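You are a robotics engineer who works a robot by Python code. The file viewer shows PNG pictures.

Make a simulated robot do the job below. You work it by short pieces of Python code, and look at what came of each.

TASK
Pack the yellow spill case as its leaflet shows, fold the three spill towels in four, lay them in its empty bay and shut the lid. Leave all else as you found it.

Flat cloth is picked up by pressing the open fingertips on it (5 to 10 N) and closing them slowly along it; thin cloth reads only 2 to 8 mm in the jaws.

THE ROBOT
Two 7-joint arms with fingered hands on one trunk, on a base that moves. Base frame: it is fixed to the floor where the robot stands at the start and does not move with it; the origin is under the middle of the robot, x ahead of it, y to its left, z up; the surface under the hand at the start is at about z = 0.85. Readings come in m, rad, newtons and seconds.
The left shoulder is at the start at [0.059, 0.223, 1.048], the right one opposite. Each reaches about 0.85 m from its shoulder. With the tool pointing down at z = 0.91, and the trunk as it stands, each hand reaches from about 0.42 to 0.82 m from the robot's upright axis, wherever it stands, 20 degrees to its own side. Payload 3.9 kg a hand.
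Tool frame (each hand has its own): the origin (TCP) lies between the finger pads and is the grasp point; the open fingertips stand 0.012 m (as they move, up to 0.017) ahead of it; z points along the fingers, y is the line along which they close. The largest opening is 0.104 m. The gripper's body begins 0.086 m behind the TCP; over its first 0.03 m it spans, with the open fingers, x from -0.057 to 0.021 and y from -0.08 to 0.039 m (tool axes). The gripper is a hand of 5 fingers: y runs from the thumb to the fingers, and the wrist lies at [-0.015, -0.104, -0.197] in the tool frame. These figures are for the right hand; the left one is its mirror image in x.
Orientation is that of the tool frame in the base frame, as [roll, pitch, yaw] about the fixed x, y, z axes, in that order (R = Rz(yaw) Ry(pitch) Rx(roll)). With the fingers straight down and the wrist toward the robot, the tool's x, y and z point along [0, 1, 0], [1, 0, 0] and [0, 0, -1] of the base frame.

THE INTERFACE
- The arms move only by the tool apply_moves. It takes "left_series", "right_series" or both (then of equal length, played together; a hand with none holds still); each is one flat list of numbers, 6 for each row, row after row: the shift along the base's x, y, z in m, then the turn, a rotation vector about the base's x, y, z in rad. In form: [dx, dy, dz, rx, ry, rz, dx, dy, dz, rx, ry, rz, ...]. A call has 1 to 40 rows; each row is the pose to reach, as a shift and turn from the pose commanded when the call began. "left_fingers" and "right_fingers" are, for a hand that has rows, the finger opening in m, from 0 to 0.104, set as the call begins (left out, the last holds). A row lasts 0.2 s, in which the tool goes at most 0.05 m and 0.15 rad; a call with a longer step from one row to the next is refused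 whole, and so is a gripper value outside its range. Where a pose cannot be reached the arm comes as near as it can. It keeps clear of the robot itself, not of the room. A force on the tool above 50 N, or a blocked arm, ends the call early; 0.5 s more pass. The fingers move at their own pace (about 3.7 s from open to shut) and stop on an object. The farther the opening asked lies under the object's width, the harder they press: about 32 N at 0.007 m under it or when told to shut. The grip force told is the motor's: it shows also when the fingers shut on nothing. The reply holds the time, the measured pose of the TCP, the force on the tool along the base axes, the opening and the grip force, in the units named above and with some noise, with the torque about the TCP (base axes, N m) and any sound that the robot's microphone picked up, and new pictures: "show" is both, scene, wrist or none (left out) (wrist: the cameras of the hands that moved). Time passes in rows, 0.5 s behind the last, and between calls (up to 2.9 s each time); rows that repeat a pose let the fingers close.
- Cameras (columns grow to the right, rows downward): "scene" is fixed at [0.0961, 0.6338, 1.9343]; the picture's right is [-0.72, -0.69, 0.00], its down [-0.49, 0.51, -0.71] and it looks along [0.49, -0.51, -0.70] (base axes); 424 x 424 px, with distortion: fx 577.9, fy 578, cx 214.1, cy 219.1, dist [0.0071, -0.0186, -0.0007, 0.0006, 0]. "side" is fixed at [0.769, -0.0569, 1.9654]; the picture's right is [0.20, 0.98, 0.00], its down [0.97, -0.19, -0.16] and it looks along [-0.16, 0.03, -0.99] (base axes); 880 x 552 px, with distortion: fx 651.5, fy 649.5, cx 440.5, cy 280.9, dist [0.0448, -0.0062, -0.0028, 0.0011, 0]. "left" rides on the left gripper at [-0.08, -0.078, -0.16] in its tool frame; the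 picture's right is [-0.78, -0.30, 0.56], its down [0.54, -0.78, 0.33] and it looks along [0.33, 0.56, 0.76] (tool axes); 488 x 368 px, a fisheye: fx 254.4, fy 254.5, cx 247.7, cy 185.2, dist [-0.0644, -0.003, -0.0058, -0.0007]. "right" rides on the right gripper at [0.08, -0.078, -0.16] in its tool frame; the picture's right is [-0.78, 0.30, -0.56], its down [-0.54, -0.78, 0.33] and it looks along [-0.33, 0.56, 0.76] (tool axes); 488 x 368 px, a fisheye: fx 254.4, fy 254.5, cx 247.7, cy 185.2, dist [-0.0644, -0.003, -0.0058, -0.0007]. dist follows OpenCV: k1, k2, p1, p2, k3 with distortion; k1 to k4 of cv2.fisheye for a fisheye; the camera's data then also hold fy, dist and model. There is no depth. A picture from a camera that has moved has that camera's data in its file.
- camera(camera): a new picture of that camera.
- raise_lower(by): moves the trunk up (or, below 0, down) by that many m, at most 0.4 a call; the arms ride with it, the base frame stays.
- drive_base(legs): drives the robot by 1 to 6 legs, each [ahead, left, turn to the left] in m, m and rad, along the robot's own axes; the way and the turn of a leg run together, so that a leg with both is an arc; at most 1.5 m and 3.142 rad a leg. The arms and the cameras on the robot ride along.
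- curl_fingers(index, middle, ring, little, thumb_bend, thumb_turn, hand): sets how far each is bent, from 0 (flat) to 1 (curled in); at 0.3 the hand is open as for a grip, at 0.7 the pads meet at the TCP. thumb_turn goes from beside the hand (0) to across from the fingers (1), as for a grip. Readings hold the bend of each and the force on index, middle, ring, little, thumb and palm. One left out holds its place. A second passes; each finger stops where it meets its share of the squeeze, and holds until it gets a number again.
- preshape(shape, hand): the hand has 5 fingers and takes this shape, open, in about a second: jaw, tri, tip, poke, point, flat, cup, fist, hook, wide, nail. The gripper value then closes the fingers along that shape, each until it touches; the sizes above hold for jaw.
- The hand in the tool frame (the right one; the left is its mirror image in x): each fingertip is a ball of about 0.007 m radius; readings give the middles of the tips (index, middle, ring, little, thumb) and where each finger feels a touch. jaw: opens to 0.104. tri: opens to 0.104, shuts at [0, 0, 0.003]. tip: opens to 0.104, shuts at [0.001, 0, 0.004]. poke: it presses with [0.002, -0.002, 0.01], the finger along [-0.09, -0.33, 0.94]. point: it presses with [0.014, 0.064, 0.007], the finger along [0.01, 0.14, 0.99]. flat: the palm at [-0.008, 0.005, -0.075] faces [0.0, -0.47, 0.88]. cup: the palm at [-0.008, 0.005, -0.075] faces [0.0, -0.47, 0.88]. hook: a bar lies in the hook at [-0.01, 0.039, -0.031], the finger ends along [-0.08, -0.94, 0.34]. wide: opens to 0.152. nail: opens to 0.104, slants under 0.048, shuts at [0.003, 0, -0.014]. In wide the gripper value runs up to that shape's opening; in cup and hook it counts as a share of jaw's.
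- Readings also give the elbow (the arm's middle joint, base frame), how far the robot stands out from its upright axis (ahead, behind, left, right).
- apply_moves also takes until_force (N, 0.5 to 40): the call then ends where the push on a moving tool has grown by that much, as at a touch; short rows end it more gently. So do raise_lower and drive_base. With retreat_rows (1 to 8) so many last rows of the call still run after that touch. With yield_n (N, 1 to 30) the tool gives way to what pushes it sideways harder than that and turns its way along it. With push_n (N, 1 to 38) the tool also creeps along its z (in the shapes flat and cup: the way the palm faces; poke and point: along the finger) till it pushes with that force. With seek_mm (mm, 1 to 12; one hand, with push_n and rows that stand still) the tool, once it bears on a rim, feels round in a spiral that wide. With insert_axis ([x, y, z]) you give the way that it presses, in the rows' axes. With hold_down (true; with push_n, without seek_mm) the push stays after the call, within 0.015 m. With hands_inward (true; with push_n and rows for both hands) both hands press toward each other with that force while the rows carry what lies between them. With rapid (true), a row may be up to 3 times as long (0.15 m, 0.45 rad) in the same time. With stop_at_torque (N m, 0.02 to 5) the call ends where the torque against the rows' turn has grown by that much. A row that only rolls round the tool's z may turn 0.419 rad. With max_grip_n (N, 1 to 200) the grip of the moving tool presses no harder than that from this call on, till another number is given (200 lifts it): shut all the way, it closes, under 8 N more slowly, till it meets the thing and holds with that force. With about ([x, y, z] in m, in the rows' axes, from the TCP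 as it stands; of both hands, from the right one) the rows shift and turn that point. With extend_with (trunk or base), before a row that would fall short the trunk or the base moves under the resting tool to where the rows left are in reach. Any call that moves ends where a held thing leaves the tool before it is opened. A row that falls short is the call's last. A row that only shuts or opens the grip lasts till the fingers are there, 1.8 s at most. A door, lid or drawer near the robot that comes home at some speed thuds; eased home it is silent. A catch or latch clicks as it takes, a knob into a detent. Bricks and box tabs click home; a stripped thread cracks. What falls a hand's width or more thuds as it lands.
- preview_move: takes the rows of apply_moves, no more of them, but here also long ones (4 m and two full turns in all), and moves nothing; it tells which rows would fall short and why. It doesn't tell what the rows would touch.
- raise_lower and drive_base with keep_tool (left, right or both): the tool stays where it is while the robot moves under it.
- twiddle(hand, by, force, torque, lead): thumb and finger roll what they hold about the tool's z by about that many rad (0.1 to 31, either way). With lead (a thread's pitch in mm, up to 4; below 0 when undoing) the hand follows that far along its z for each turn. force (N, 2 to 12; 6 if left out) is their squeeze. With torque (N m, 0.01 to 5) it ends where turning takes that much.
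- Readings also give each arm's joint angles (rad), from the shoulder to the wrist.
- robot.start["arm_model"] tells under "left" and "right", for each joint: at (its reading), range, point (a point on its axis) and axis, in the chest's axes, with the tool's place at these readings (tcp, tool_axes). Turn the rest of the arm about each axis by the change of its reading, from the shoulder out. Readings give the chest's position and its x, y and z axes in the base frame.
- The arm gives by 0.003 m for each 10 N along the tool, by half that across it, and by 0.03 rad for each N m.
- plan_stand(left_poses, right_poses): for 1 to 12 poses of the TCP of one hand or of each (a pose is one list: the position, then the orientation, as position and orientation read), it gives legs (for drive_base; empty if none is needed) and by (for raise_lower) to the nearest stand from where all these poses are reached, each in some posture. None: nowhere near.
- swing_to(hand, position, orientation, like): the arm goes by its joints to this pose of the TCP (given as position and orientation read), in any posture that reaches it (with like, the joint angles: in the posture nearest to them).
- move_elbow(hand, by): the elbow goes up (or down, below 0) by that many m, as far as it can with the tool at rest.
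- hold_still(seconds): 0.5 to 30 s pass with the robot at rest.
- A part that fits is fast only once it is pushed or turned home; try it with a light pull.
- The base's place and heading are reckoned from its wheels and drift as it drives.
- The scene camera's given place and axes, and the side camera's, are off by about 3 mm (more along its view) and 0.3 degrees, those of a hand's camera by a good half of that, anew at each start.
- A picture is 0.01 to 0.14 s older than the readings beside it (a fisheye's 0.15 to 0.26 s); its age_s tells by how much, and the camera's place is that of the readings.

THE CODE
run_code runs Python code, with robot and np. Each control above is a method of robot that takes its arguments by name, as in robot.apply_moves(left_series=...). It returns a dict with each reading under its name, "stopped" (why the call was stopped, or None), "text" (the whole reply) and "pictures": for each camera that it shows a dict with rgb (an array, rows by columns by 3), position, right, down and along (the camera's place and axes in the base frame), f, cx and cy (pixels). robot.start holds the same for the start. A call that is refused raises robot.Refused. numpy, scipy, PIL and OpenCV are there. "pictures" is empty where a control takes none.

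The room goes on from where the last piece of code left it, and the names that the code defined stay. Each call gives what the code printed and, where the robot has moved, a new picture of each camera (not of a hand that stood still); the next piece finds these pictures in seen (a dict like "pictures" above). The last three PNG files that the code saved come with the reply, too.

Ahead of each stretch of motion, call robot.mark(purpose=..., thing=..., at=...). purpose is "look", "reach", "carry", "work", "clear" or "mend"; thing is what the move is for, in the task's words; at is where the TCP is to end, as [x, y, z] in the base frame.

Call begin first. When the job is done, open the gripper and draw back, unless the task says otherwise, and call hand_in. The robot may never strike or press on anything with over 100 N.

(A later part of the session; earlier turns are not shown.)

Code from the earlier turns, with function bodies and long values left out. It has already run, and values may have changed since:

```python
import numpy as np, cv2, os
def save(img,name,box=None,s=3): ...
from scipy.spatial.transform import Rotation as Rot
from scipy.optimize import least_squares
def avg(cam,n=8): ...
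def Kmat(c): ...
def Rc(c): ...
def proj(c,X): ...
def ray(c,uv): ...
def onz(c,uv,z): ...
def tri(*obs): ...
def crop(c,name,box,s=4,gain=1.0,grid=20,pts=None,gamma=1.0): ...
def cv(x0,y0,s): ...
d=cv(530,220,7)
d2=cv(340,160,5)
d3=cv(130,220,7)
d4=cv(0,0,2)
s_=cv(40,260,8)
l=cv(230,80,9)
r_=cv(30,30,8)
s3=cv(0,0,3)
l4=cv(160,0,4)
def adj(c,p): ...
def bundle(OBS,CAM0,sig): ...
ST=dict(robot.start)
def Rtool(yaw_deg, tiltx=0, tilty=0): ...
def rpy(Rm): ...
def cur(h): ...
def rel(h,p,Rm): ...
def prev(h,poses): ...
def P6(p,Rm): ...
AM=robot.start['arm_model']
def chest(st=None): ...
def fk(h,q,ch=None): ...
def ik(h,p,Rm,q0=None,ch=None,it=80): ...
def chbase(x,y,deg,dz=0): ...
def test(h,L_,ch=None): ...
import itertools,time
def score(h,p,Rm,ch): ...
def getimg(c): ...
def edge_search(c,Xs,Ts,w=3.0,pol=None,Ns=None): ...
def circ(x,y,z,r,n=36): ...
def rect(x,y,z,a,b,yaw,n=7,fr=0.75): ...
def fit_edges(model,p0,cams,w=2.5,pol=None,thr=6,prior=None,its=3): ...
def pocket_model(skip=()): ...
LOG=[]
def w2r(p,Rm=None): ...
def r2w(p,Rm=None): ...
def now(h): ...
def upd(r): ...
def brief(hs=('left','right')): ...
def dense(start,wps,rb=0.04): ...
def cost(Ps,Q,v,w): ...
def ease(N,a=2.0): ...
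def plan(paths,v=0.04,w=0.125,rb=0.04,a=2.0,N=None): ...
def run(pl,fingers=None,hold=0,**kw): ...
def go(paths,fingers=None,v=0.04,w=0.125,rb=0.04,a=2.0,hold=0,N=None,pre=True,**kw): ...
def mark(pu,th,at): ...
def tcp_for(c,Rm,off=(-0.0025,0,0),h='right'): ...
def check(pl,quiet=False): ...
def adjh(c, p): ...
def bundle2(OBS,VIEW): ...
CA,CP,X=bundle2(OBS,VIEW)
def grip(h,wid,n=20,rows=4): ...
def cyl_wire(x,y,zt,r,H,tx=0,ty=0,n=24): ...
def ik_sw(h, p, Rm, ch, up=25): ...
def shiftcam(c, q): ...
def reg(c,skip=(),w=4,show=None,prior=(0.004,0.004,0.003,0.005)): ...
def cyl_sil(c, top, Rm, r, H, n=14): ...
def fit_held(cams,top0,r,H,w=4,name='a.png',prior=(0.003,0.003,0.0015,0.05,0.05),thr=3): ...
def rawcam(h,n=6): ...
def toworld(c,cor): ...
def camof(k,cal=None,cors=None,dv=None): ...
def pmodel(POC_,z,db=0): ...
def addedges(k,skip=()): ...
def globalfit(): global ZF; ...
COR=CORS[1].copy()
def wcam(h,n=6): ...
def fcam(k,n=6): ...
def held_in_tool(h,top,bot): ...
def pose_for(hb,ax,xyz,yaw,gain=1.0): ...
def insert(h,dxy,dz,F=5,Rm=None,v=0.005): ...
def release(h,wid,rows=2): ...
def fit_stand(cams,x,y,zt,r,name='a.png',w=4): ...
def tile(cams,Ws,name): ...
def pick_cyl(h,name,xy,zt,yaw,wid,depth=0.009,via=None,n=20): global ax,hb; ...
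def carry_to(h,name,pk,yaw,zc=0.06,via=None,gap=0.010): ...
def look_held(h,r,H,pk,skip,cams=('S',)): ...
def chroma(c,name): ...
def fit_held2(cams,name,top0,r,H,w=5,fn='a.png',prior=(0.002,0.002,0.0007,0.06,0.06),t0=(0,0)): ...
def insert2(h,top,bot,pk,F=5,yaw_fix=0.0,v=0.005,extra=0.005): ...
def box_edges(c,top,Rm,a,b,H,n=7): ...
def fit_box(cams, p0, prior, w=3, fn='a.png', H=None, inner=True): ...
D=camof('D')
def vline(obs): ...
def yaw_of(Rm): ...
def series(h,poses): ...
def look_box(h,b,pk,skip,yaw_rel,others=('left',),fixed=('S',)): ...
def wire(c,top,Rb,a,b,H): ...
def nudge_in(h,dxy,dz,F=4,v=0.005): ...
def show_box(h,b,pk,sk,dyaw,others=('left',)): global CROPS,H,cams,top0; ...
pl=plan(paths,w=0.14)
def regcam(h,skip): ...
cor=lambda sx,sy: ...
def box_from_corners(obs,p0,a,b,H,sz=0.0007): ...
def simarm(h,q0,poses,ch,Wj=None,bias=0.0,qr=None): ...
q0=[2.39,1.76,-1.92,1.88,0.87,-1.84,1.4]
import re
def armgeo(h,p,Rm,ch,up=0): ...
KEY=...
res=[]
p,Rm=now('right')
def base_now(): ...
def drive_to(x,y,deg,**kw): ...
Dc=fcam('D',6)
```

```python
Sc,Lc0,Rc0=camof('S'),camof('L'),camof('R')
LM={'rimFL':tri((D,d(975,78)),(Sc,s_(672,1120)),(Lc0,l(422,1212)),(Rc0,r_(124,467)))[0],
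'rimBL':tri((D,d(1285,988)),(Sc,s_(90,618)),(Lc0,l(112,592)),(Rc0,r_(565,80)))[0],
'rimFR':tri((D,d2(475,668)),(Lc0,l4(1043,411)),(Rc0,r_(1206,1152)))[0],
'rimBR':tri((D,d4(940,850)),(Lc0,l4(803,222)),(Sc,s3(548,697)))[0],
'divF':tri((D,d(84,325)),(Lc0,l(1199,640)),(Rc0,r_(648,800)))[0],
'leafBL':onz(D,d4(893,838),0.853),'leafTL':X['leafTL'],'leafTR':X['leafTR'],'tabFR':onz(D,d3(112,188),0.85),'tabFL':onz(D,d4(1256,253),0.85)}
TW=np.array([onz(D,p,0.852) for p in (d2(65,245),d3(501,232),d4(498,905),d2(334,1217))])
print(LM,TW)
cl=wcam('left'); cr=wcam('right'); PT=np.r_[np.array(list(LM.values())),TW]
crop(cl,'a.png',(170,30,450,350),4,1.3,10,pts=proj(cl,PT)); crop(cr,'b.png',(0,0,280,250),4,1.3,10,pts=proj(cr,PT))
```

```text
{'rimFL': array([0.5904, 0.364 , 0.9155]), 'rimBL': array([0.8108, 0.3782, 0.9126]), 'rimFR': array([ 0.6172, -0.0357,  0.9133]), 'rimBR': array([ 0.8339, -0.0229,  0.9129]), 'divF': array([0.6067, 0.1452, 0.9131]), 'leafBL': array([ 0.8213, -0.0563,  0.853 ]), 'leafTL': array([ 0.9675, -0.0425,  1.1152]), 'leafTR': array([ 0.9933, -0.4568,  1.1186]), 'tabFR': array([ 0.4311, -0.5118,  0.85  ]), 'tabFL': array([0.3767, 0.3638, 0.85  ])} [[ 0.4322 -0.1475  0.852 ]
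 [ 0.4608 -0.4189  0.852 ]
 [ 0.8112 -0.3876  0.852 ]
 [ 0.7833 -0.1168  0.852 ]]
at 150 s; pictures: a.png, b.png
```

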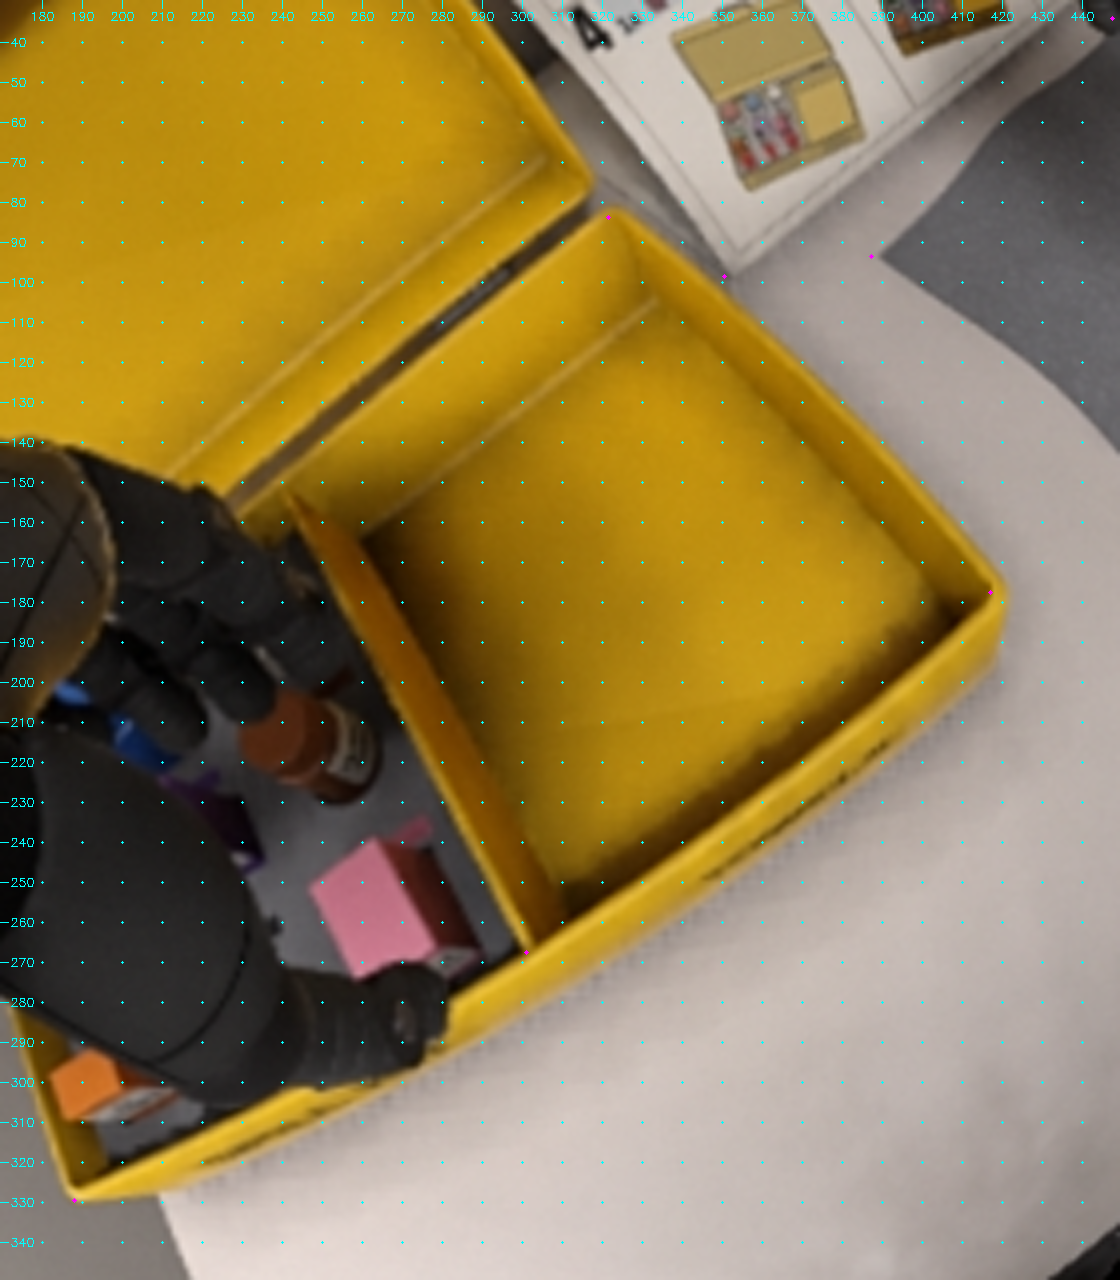

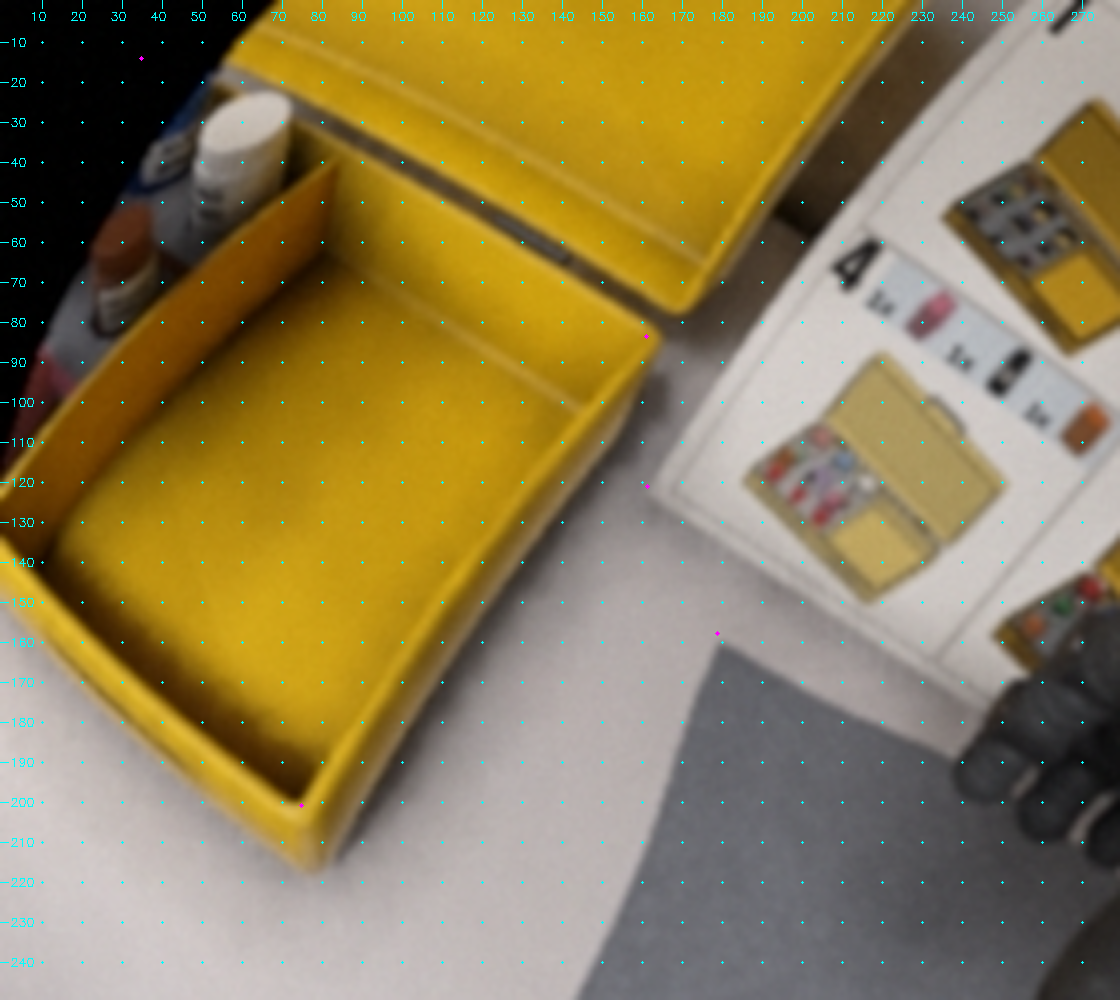

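```python
def recal(obs):
    # obs: (camera in the present world frame, uv, true point)
    global COR
    def T(q,c):
        o=dict(c); Rz=Rot.from_euler('z',q[2]).as_matrix(); o['position']=Rz@(c['position']-[0.6,0,0])+[0.6+q[0],q[1],0]
        for k in('right','down','along'): o[k]=Rz@c[k]
        return o
    f=lambda q:np.r_[np.concatenate([proj(T(q,c),Xw)[0]-uv for c,uv,Xw in obs]),q[2]/0.02]
    s=least_squares(f,np.zeros(3),loss='soft_l1',x_scale=1e-3); q=s.x; print('shift',q,'res',s.fun.round(1))
    Rz=Rot.from_euler('z',q[2]).as_matrix(); t=np.array([0.6+q[0],q[1],0])-Rz@np.array([0.6,0,0])   # w_new=Rz w_old+t
    th=COR[2]-q[2]; tt=np.r_[COR[:2],0]-Rot.from_euler('z',th).as_matrix()@t; COR=np.r_[tt[:2],th]; print('COR',COR)
a_=cv(170,30,4); b_=cv(0,0,4)
recal([(cl,a_(878,257),TW[3]),(cl,a_(731,275),LM['leafBL']),(cl,a_(999,591),LM['rimFR']),(cl,a_(614,215),LM['rimBR']),(cl,a_(77,1194),LM['rimFL']),(cl,a_(530,950),LM['divF']),
(cr,b_(722,642),TW[3]),(cr,b_(648,496),LM['leafBL']),(cr,b_(305,815),LM['rimFR']),(cr,b_(653,341),LM['rimBR'])])
mL=(TW[0]+TW[3])/2; mR=(TW[1]+TW[2])/2; u=(mL-mR)/np.linalg.norm(mL-mR); yw=np.degrees(np.arctan2(u[1],u[0]))-90; print(mL,mR,yw)
# the wavy edges at the middle line
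D00=camof('D')
for m,sg in((mL,1),(mR,-1)):
    e,n,mg=edge_search(D00,np.array([m]),np.array([[1.,0.1,0]]),8,[1/3]*3,np.array([sg*u])); print('edge',onz(D00,e[0],0.852)-m)
```

```text
shift [0.0012 0.002  0.0069] res [ 0.1 -0.6  0.2 -0.3 -0.4  0.2  0.7 -0.3 -0.3  0.6  0.5 -0.2 -0.3 -0.2  0.8 -0.7 -0.4 -0.3 -0.5  0.4  0.3]
COR [-0.0007  0.0003 -0.0043]
[ 0.6077 -0.1321  0.852 ] [ 0.636  -0.4033  0.852 ] 5.94904952494764
edge [ 0.0006 -0.0058  0.    ]
edge [ 0.0004 -0.0065  0.    ]
at 150 s; pictures: none, as the robot has not moved
```

```python
RF=Rtool(6,-2)
gL=np.array([0.6108,-0.162,0.875]); gR=np.array([0.6338,-0.383,0.875])
mark('reach','grey towel',gR-[0,0,0.012])
paths={'left':[(gL+[0,0.03,0.10],RF,0.06),(gL,RF)],'right':[(gR+[0,0.02,0.06],RF,0.06),(gR,RF)]}
pl=plan(paths); print(check(pl))
go(paths,{'left':0.06,'right':0.06}); brief()
def down_touch(hs,dz=-0.02,F=3,v=0.004):
    n=int(np.ceil(abs(dz)/v)); pl={}
    for h in hs:
        p,Rm=now(h); pl[h]=[(p+[0,0,dz*(i+1)/n],Rm) for i in range(n)]
    run(pl,until_force=F); brief(hs)
down_touch(('left','right'))
```

```text
preview 12 rows: ['every row is in reach']
True
t 153.3 stopped: None
  left [ 0.6109 -0.1621  0.8752] yaw 6.0 z [ 0.033  0.006 -0.999] F [-0.2, 0.0, 0.0] w 0.0592 g 0.2 ff [0.0, 0.0, 0.0, 0.0, 0.1, 0.0] 
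    q [ 1.87 -0.08 -1.67  1.35  1.07 -1.7   1.86] elb [0.536, 0.142, 1.091]
  right [ 0.6344 -0.3837  0.8744] yaw 6.0 z [ 0.031  0.005 -0.999] F [0.0, -0.2, 0.0] w 0.0609 g 0.0 ff [0.1, 0.1, 0.0, 0.0, 0.1, 0.0] 
    q [ 1.66  0.87 -1.38  1.35  1.48 -1.01  0.01] elb [0.221, -0.423, 1.036]
  * left joints allow a turn about the tool's z of: [2.793, -0.873]
  * right joints allow a turn about the tool's z of: [2.443, -1.047]
t 154.8 stopped: stopped in row 5 (right hand): the force on the tool changed by as much as was asked; the commanded pose now lies on the row's line, as far along as the tool got
  left [ 0.6106 -0.1629  0.8627] yaw 6.0 z [ 0.029  0.005 -1.   ] F [0.2, 0.3, 1.8] w 0.0592 g 0.1 ff [0.1, 0.0, 0.1, 0.0, 0.0, 0.0] 
    q [ 1.85 -0.08 -1.68  1.34  1.05 -1.69  1.86] elb [0.536, 0.141, 1.083]
  right [ 0.6338 -0.3843  0.8638] yaw 6.0 z [ 0.029  0.005 -1.   ] F [0.1, -0.3, 0.1] w 0.0612 g 0.0 ff [0.0, 0.1, 0.1, 0.0, 0.1, 0.0] 
    q [ 1.64  0.87 -1.38  1.35  1.48 -1.    0.01] elb [0.22, -0.423, 1.031]
  * left joints allow a turn about the tool's z of: [2.793, -0.873]
  * right joints allow a turn about the tool's z of: [2.443, -1.047]
  * stopped in row 5 (right hand): the force on the tool changed by as much as was asked; the commanded pose now lies on the row's line, as far along as the tool got
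at 155 s; pictures: scene, right, left, side
```

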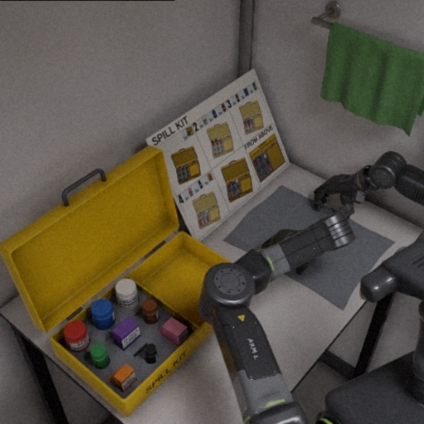

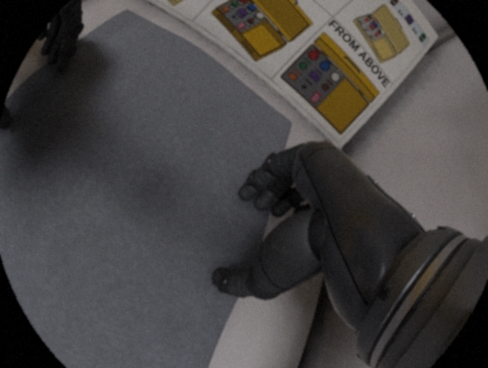

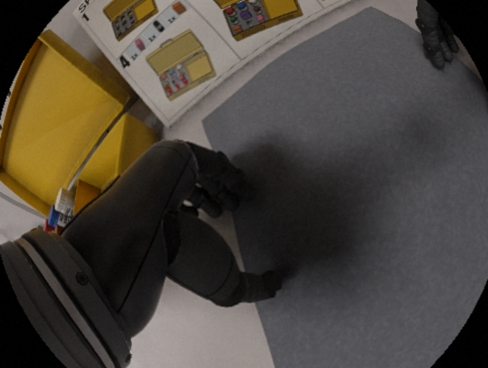

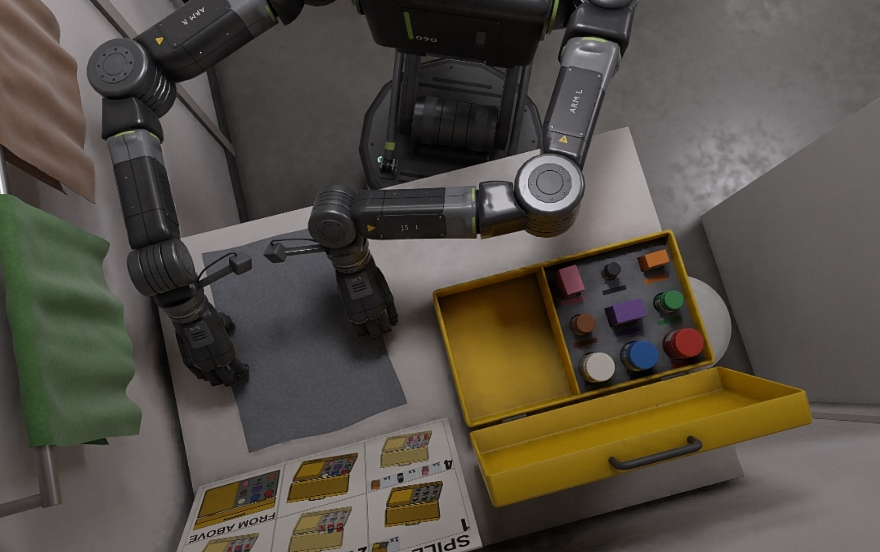

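```python
def still(hs,n): return {h:[now(h)]*n for h in hs}
HS=('left','right')
mark('work','grey towel',now('right')[0])
run(still(HS,4),push_n=7); brief()
run(still(HS,12),{'left':0.0,'right':0.0},push_n=7,max_grip_n=30); brief()
for h in HS: print(ST[h+'_fingertips'])
def wpics(n=4,box=True,gain=1.6):
    cl=wcam('left',n); cr=wcam('right',n)
    crop(np.concatenate([cl['f32'][90:368,130:488],cr['f32'][90:368,0:358]],1),'a.png',(0,0,716,278),2,gain,0); return cl,cr
cl,cr=wpics()
```

```text
t 156.1 stopped: None
  left [ 0.611  -0.1619  0.8624] yaw 6.2 z [ 0.026  0.003 -1.   ] F [0.3, -0.3, 5.7] w 0.0603 g 0.1 ff [0.0, 0.1, 0.0, 0.0, 0.0, 0.1] 
    q [ 1.84 -0.08 -1.68  1.34  1.05 -1.68  1.86] elb [0.537, 0.141, 1.081]
  right [ 0.6344 -0.3831  0.8628] yaw 6.2 z [ 0.026  0.005 -1.   ] F [0.2, -0.3, 9.0] w 0.0603 g 0.1 ff [0.0, 0.1, 0.0, 0.0, 0.0, 0.1] 
    q [ 1.64  0.86 -1.37  1.34  1.48 -1.    0.  ] elb [0.222, -0.422, 1.031]
  * left joints allow a turn about the tool's z of: [2.793, -0.873]
  * right joints allow a turn about the tool's z of: [2.443, -1.047]
t 161.3 stopped: None
  left [ 0.6108 -0.1631  0.8622] yaw 6.1 z [ 0.035  0.002 -0.999] F [0.2, -2.2, 5.8] w 0.0 g 29.8 ff [0.0, 0.0, 0.0, 0.1, 0.0, 0.0] 
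    q [ 1.84 -0.08 -1.68  1.34  1.04 -1.68  1.86] elb [0.536, 0.14, 1.081]
  right [ 0.6343 -0.3829  0.8623] yaw 6.2 z [ 0.038  0.004 -0.999] F [-0.8, 0.1, 8.4] w 0.0 g 30.2 ff [0.1, 0.0, 0.0, 0.0, 0.0, 0.0] 
    q [ 1.63  0.87 -1.37  1.35  1.47 -0.98  0.01] elb [0.22, -0.423, 1.029]
  * left joints allow a turn about the tool's z of: [2.793, -0.873]
  * right joints allow a turn about the tool's z of: [2.443, -1.047]
[[-0.0063, 0.0001, 0.0029], [0.0121, -0.0007, 0.0025], [0.0274, 0.0003, 0.0], [0.0428, 0.0021, -0.0118], [0.0002, -0.0073, 0.0021]]
[[0.006, 0.0004, 0.0044], [-0.0123, -0.0005, 0.0042], [-0.0289, -0.0002, 0.0006], [-0.0423, 0.0021, -0.0114], [-0.001, -0.0085, 0.0026]]
at 161 s; pictures: scene, right, left, side, a.png
```

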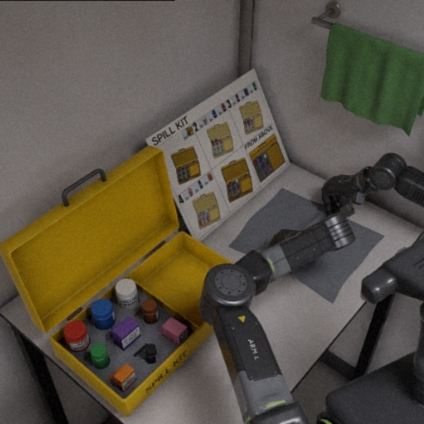

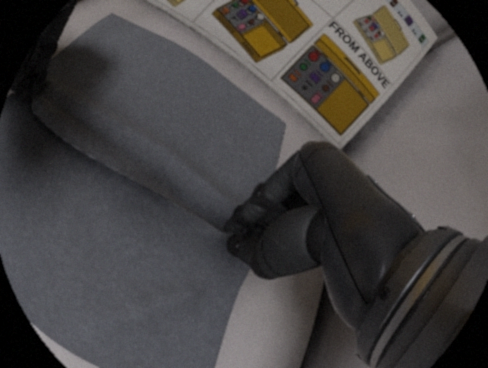

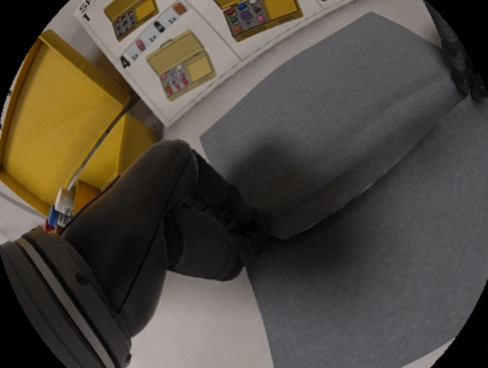

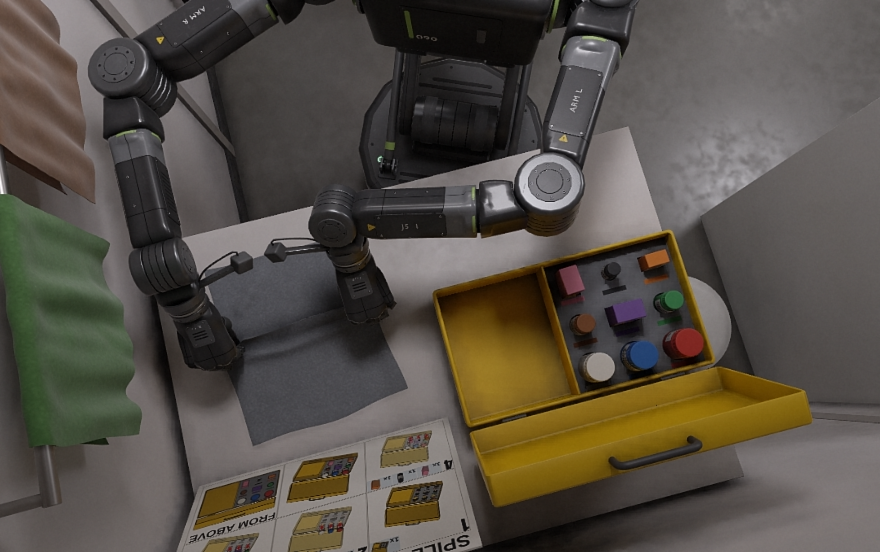

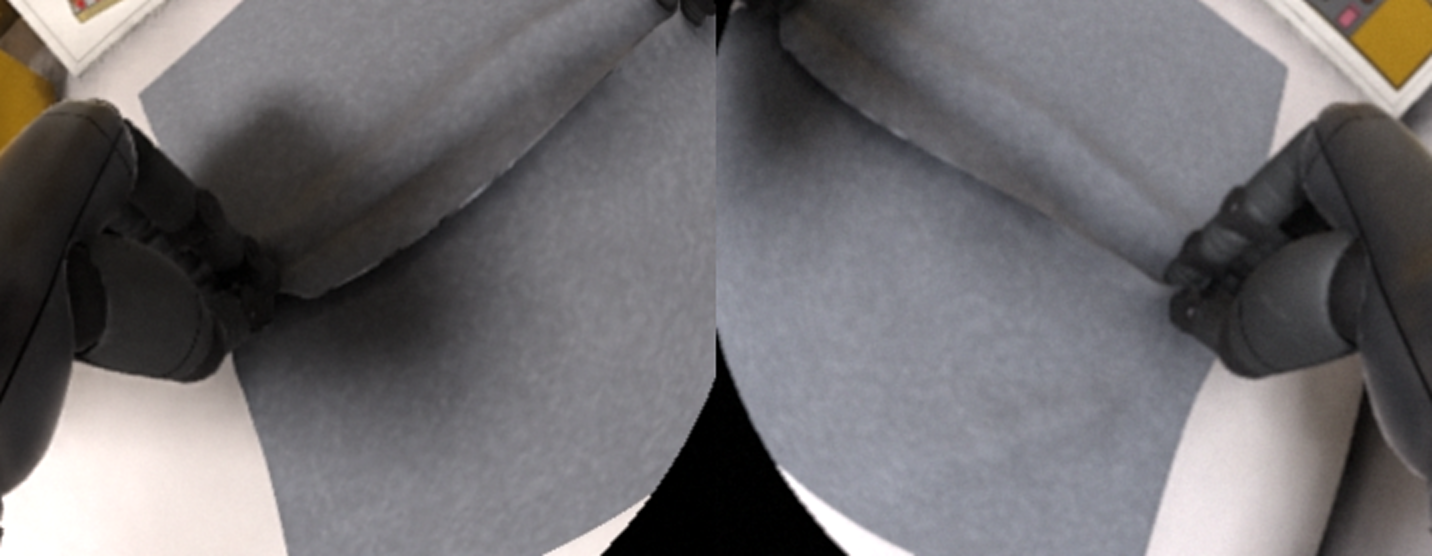

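```python
pL,RL_=now('left'); pR,RR_=now('right')
mark('work','grey towel',[0.73,-0.33,1.03])
go({'left':[(pL+[0,0.008,0.08],RL_)],'right':[(pR+[0,0.008,0.08],RR_)]},v=0.015); brief()
cl,cr=wpics()
crop(fcam('S',4),'b.png',(210,150,424,330),5,1.6,0)
```

```text
t 163.3 stopped: None
  left [ 0.6108 -0.1545  0.9388] yaw 6.0 z [ 0.031  0.005 -0.999] F [-0.1, -0.7, -0.1] w 0.0 g 30.1 ff [0.1, 0.0, 0.0, 0.0, 0.1, 0.1] 
    q [ 1.97 -0.05 -1.59  1.35  1.14 -1.77  1.79] elb [0.534, 0.15, 1.123]
  right [ 0.6342 -0.3759  0.9372] yaw 6.2 z [ 0.034  0.006 -0.999] F [0.0, 0.2, -0.2] w 0.0 g 30.3 ff [0.0, 0.0, 0.1, 0.0, 0.0, 0.0] 
    q [ 1.75  0.85 -1.31  1.34  1.5  -1.15  0.03] elb [0.228, -0.42, 1.057]
  * left joints allow a turn about the tool's z of: [2.793, -0.698]
  * right joints allow a turn about the tool's z of: [2.443, -1.047]
at 163 s; pictures: scene, right, left, side, a.png, b.png
```

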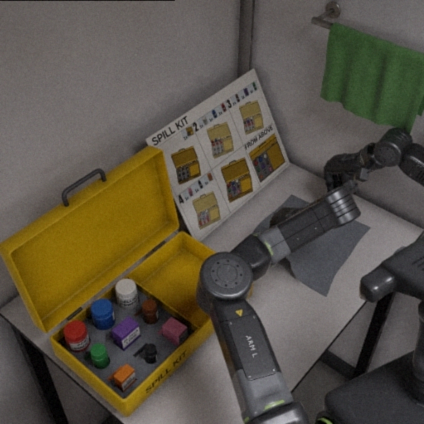

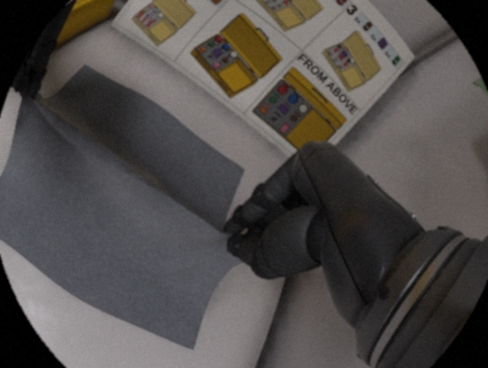

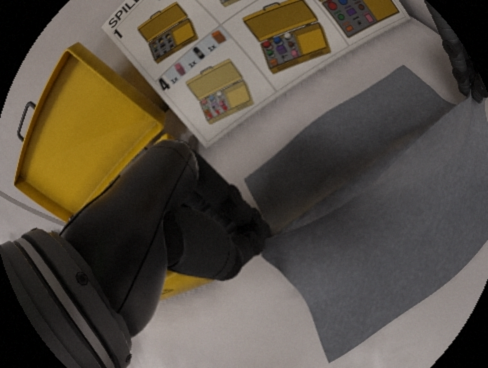

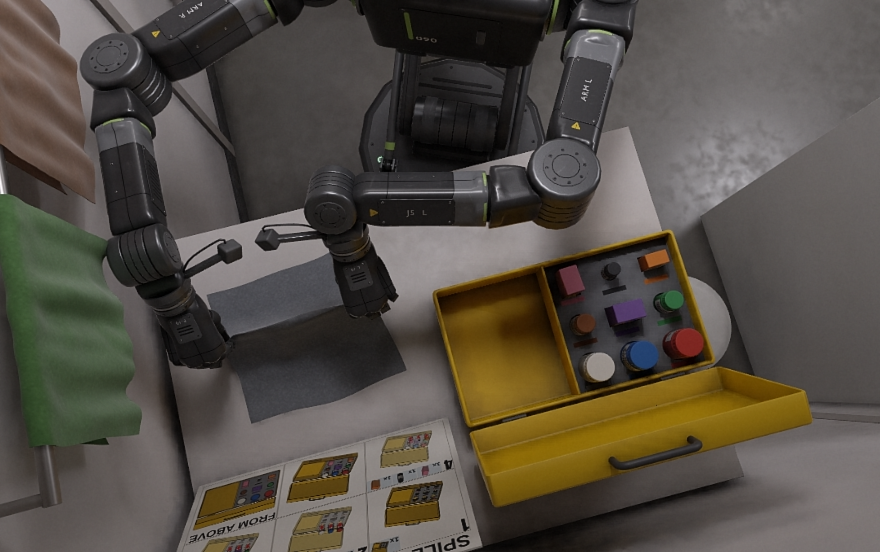

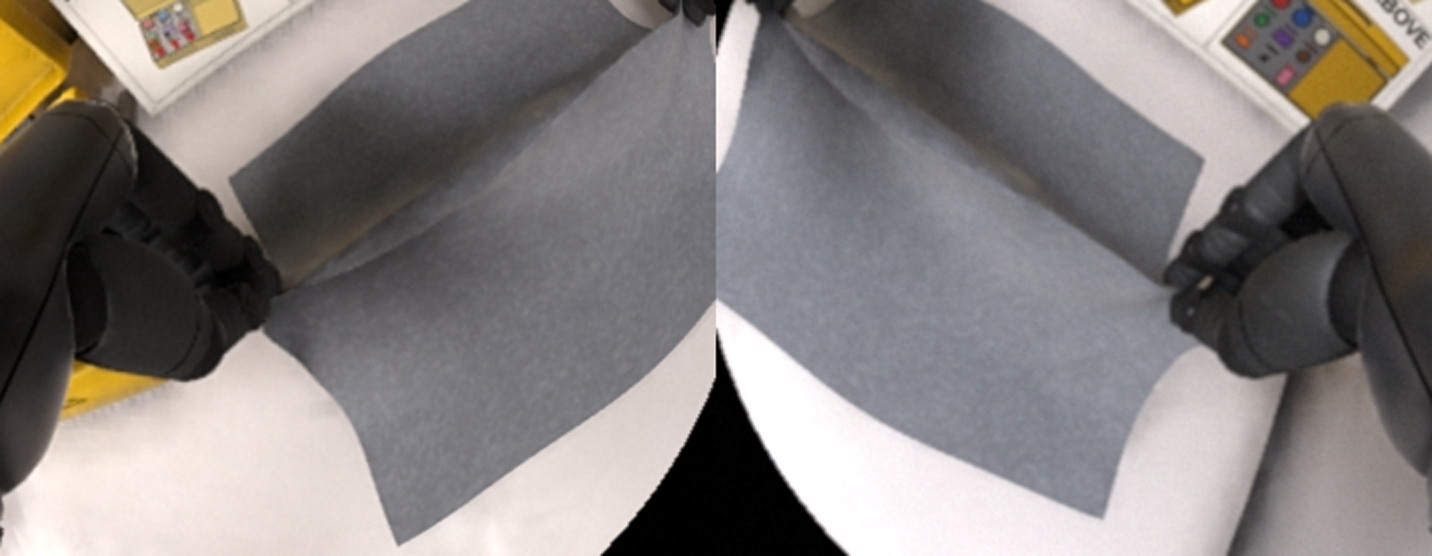

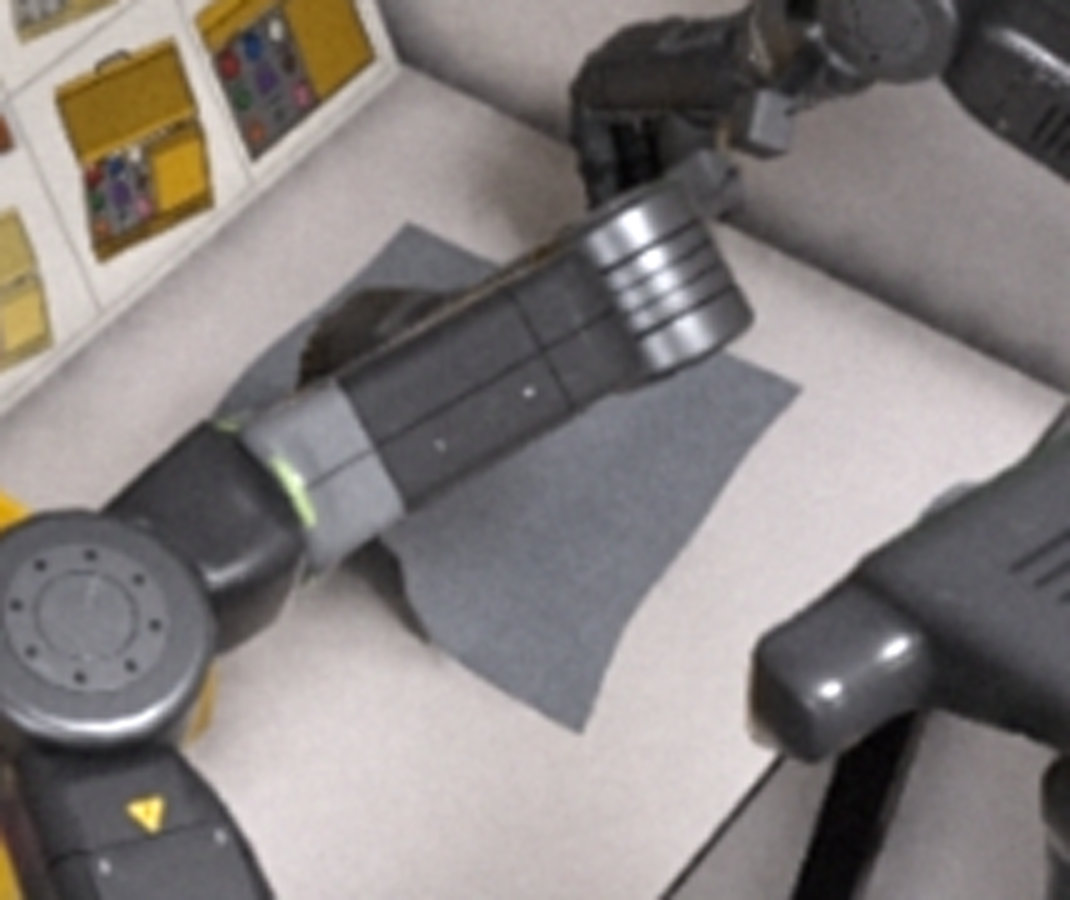

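```python
CYd=3.6
def pair(c,half,yaw,tilt,z):
    # both hands on a crease along the table's y; c = (x,y) of its middle
    u=np.array([-np.sin(np.radians(yaw)),np.cos(np.radians(yaw)),0]); m=np.array([c[0],c[1],z]); Rm=Rtool(yaw,tilt)
    return {'left':(m+half*u,Rm),'right':(m-half*u,Rm)}
def zipw(*ps,rb=None): return {h:[p[h]+((rb,) if rb else ()) for p in ps] for h in ps[0]}
pL,_=now('left'); pR,_=now('right'); half=np.linalg.norm(pL-pR)/2; print(half,(pL+pR)/2)
paths=zipw(pair((0.625,-0.228),half+0.001,5,-14,1.02),pair((0.725,-0.218),half+0.002,CYd,-20,1.035),rb=0.03)
go(paths,v=0.018,a=3); brief()
cl,cr=wpics()
Sx=fcam('S',4); crop(Sx,'b.png',(190,130,404,310),5,1.6,0)
```

```text
0.11131775464857348 [ 0.6225 -0.2652  0.938 ]
t 166.7 stopped: None
  left [ 0.7183 -0.1052  1.0344] yaw 3.6 z [ 0.343  0.022 -0.939] F [-3.3, -3.6, -2.3] w 0.0 g 30.1 ff [0.0, 0.1, 0.0, 0.0, 0.1, 0.0] 
    q [ 2.15  0.1  -1.71  1.36  0.99 -1.63  1.62] elb [0.536, 0.203, 1.18]
  right [ 0.7324 -0.331   1.0347] yaw 3.5 z [ 0.34   0.023 -0.94 ] F [0.0, 0.2, -0.4] w 0.0 g 30.2 ff [0.0, 0.1, 0.0, 0.0, 0.0, 0.1] 
    q [ 1.82  0.65 -1.26  1.19  1.37 -0.95  0.14] elb [0.281, -0.388, 1.081]
  * left joints allow a turn about the tool's z of: [2.443, -1.047]
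  * right joints allow a turn about the tool's z of: [1.92, -0.873]
at 168 s; pictures: scene, right, left, side, a.png, b.png
```

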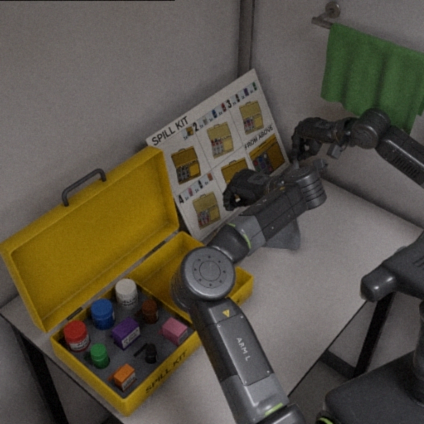

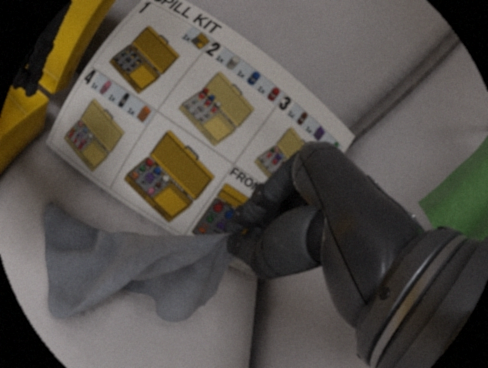

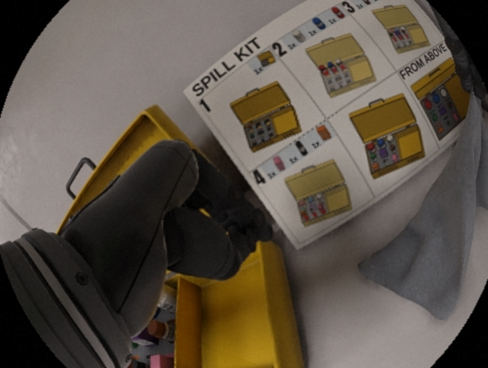

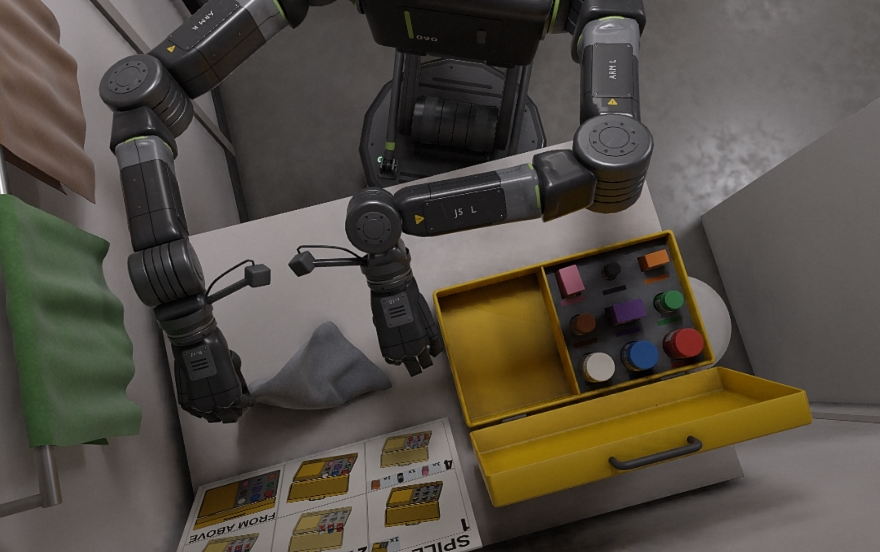

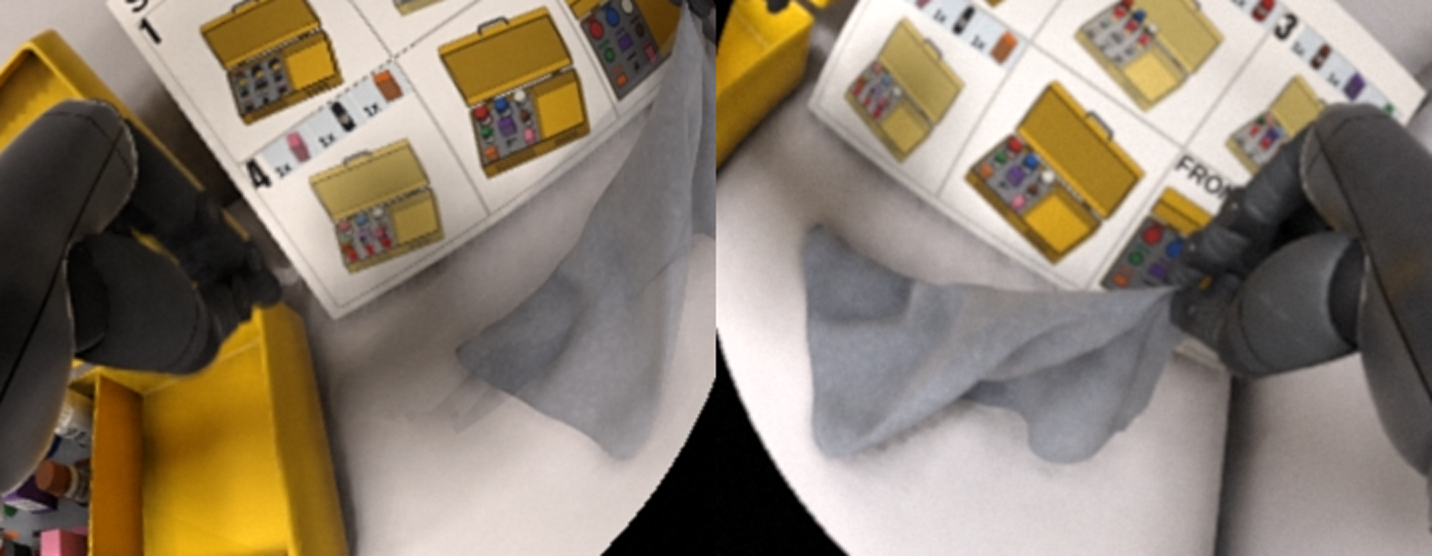

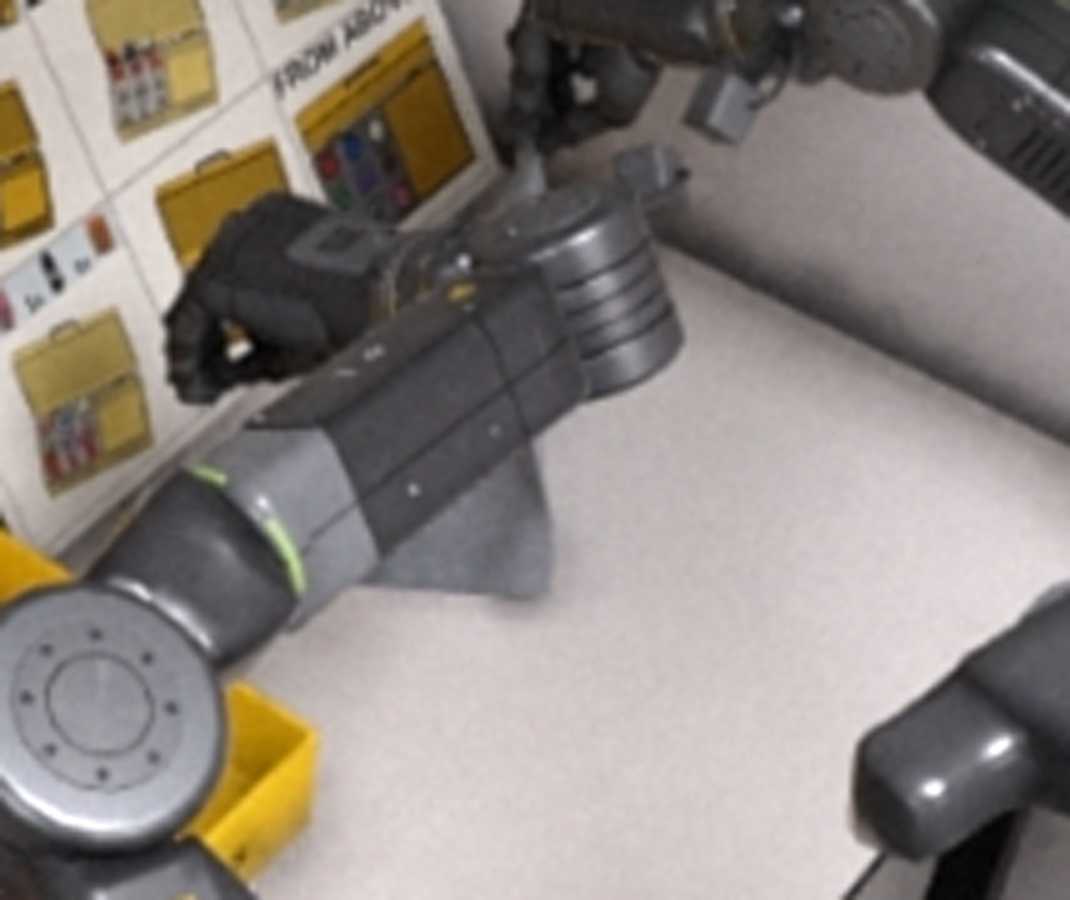

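```python
Dx=fcam('D',8); cl=wcam('left',6); cr=wcam('right',6)
crop(Dx,'a.png',(220,300,420,440),7,1.9,10)
crop(cr,'b.png',(20,180,260,340),6,1.9,10)
crop(cl,'c.png',(330,60,488,340),5,1.9,10)
print(ST['text'])
```

```text
t: 166.7
left_position: [0.7172, -0.108, 1.0344]
left_orientation: [2.791, 0.0, 1.63]
left_ft_force: [-3.3, -3.6, -2.3]
left_ft_torque: [-0.07, -0.01, -0.02]
left_gripper_width: 0.0
left_grasp_force: 30.1
left_shape: jaw
left_bend: [0.72, 0.71, 0.72, 0.72, 0.73, 1.0]
left_finger forces: [0.0, 0.1, 0.0, 0.0, 0.1, 0.0]
left_fingertips: [[-0.0063, -0.0041, 0.0018], [0.0135, 0.0022, 0.0056], [0.0274, 0.0003, 0.0], [0.0428, 0.0021, -0.0118], [0.0026, -0.0011, -0.0003]]
left_joint angles: [2.149, 0.098, -1.714, 1.363, 0.993, -1.634, 1.625]
left_elbow: [0.536, 0.203, 1.18]
right_position: [0.7303, -0.3339, 1.0347]
right_orientation: [2.794, -0.002, 1.629]
right_ft_force: [0.0, 0.2, -0.4]
right_ft_torque: [0.0, -0.01, 0.01]
right_gripper_width: 0.0
right_grasp_force: 30.2
right_shape: jaw
right_bend: [0.71, 0.72, 0.72, 0.72, 0.68, 1.0]
right_finger forces: [0.0, 0.1, 0.0, 0.0, 0.0, 0.1]
right_fingertips: [[0.006, 0.0004, 0.0044], [-0.0123, -0.0005, 0.0042], [-0.0277, -0.0004, -0.0008], [-0.0423, 0.0021, -0.0114], [-0.001, -0.0085, 0.0026]]
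right_joint angles: [1.822, 0.653, -1.258, 1.194, 1.372, -0.946, 0.14]
right_elbow: [0.281, -0.388, 1.081]
left joints allow a turn about the tool's z of: [2.443, -1.047]
right joints allow a turn about the tool's z of: [1.92, -0.873]
trunk travel left (down, up): [-0.174, 0.217]
robot x, y, heading: [0.1164, 0.1097, -0.356]
stands out: [0.77, 0.42, 0.3, 0.48]
chest position: [0.1364, 0.0997, 1.0576]
chest axes: [[0.923, -0.3459, -0.1684], [0.3511, 0.9363, 0.0012], [0.1572, -0.0603, 0.9857]]
at 168 s; pictures: a.png, b.png, c.png
```

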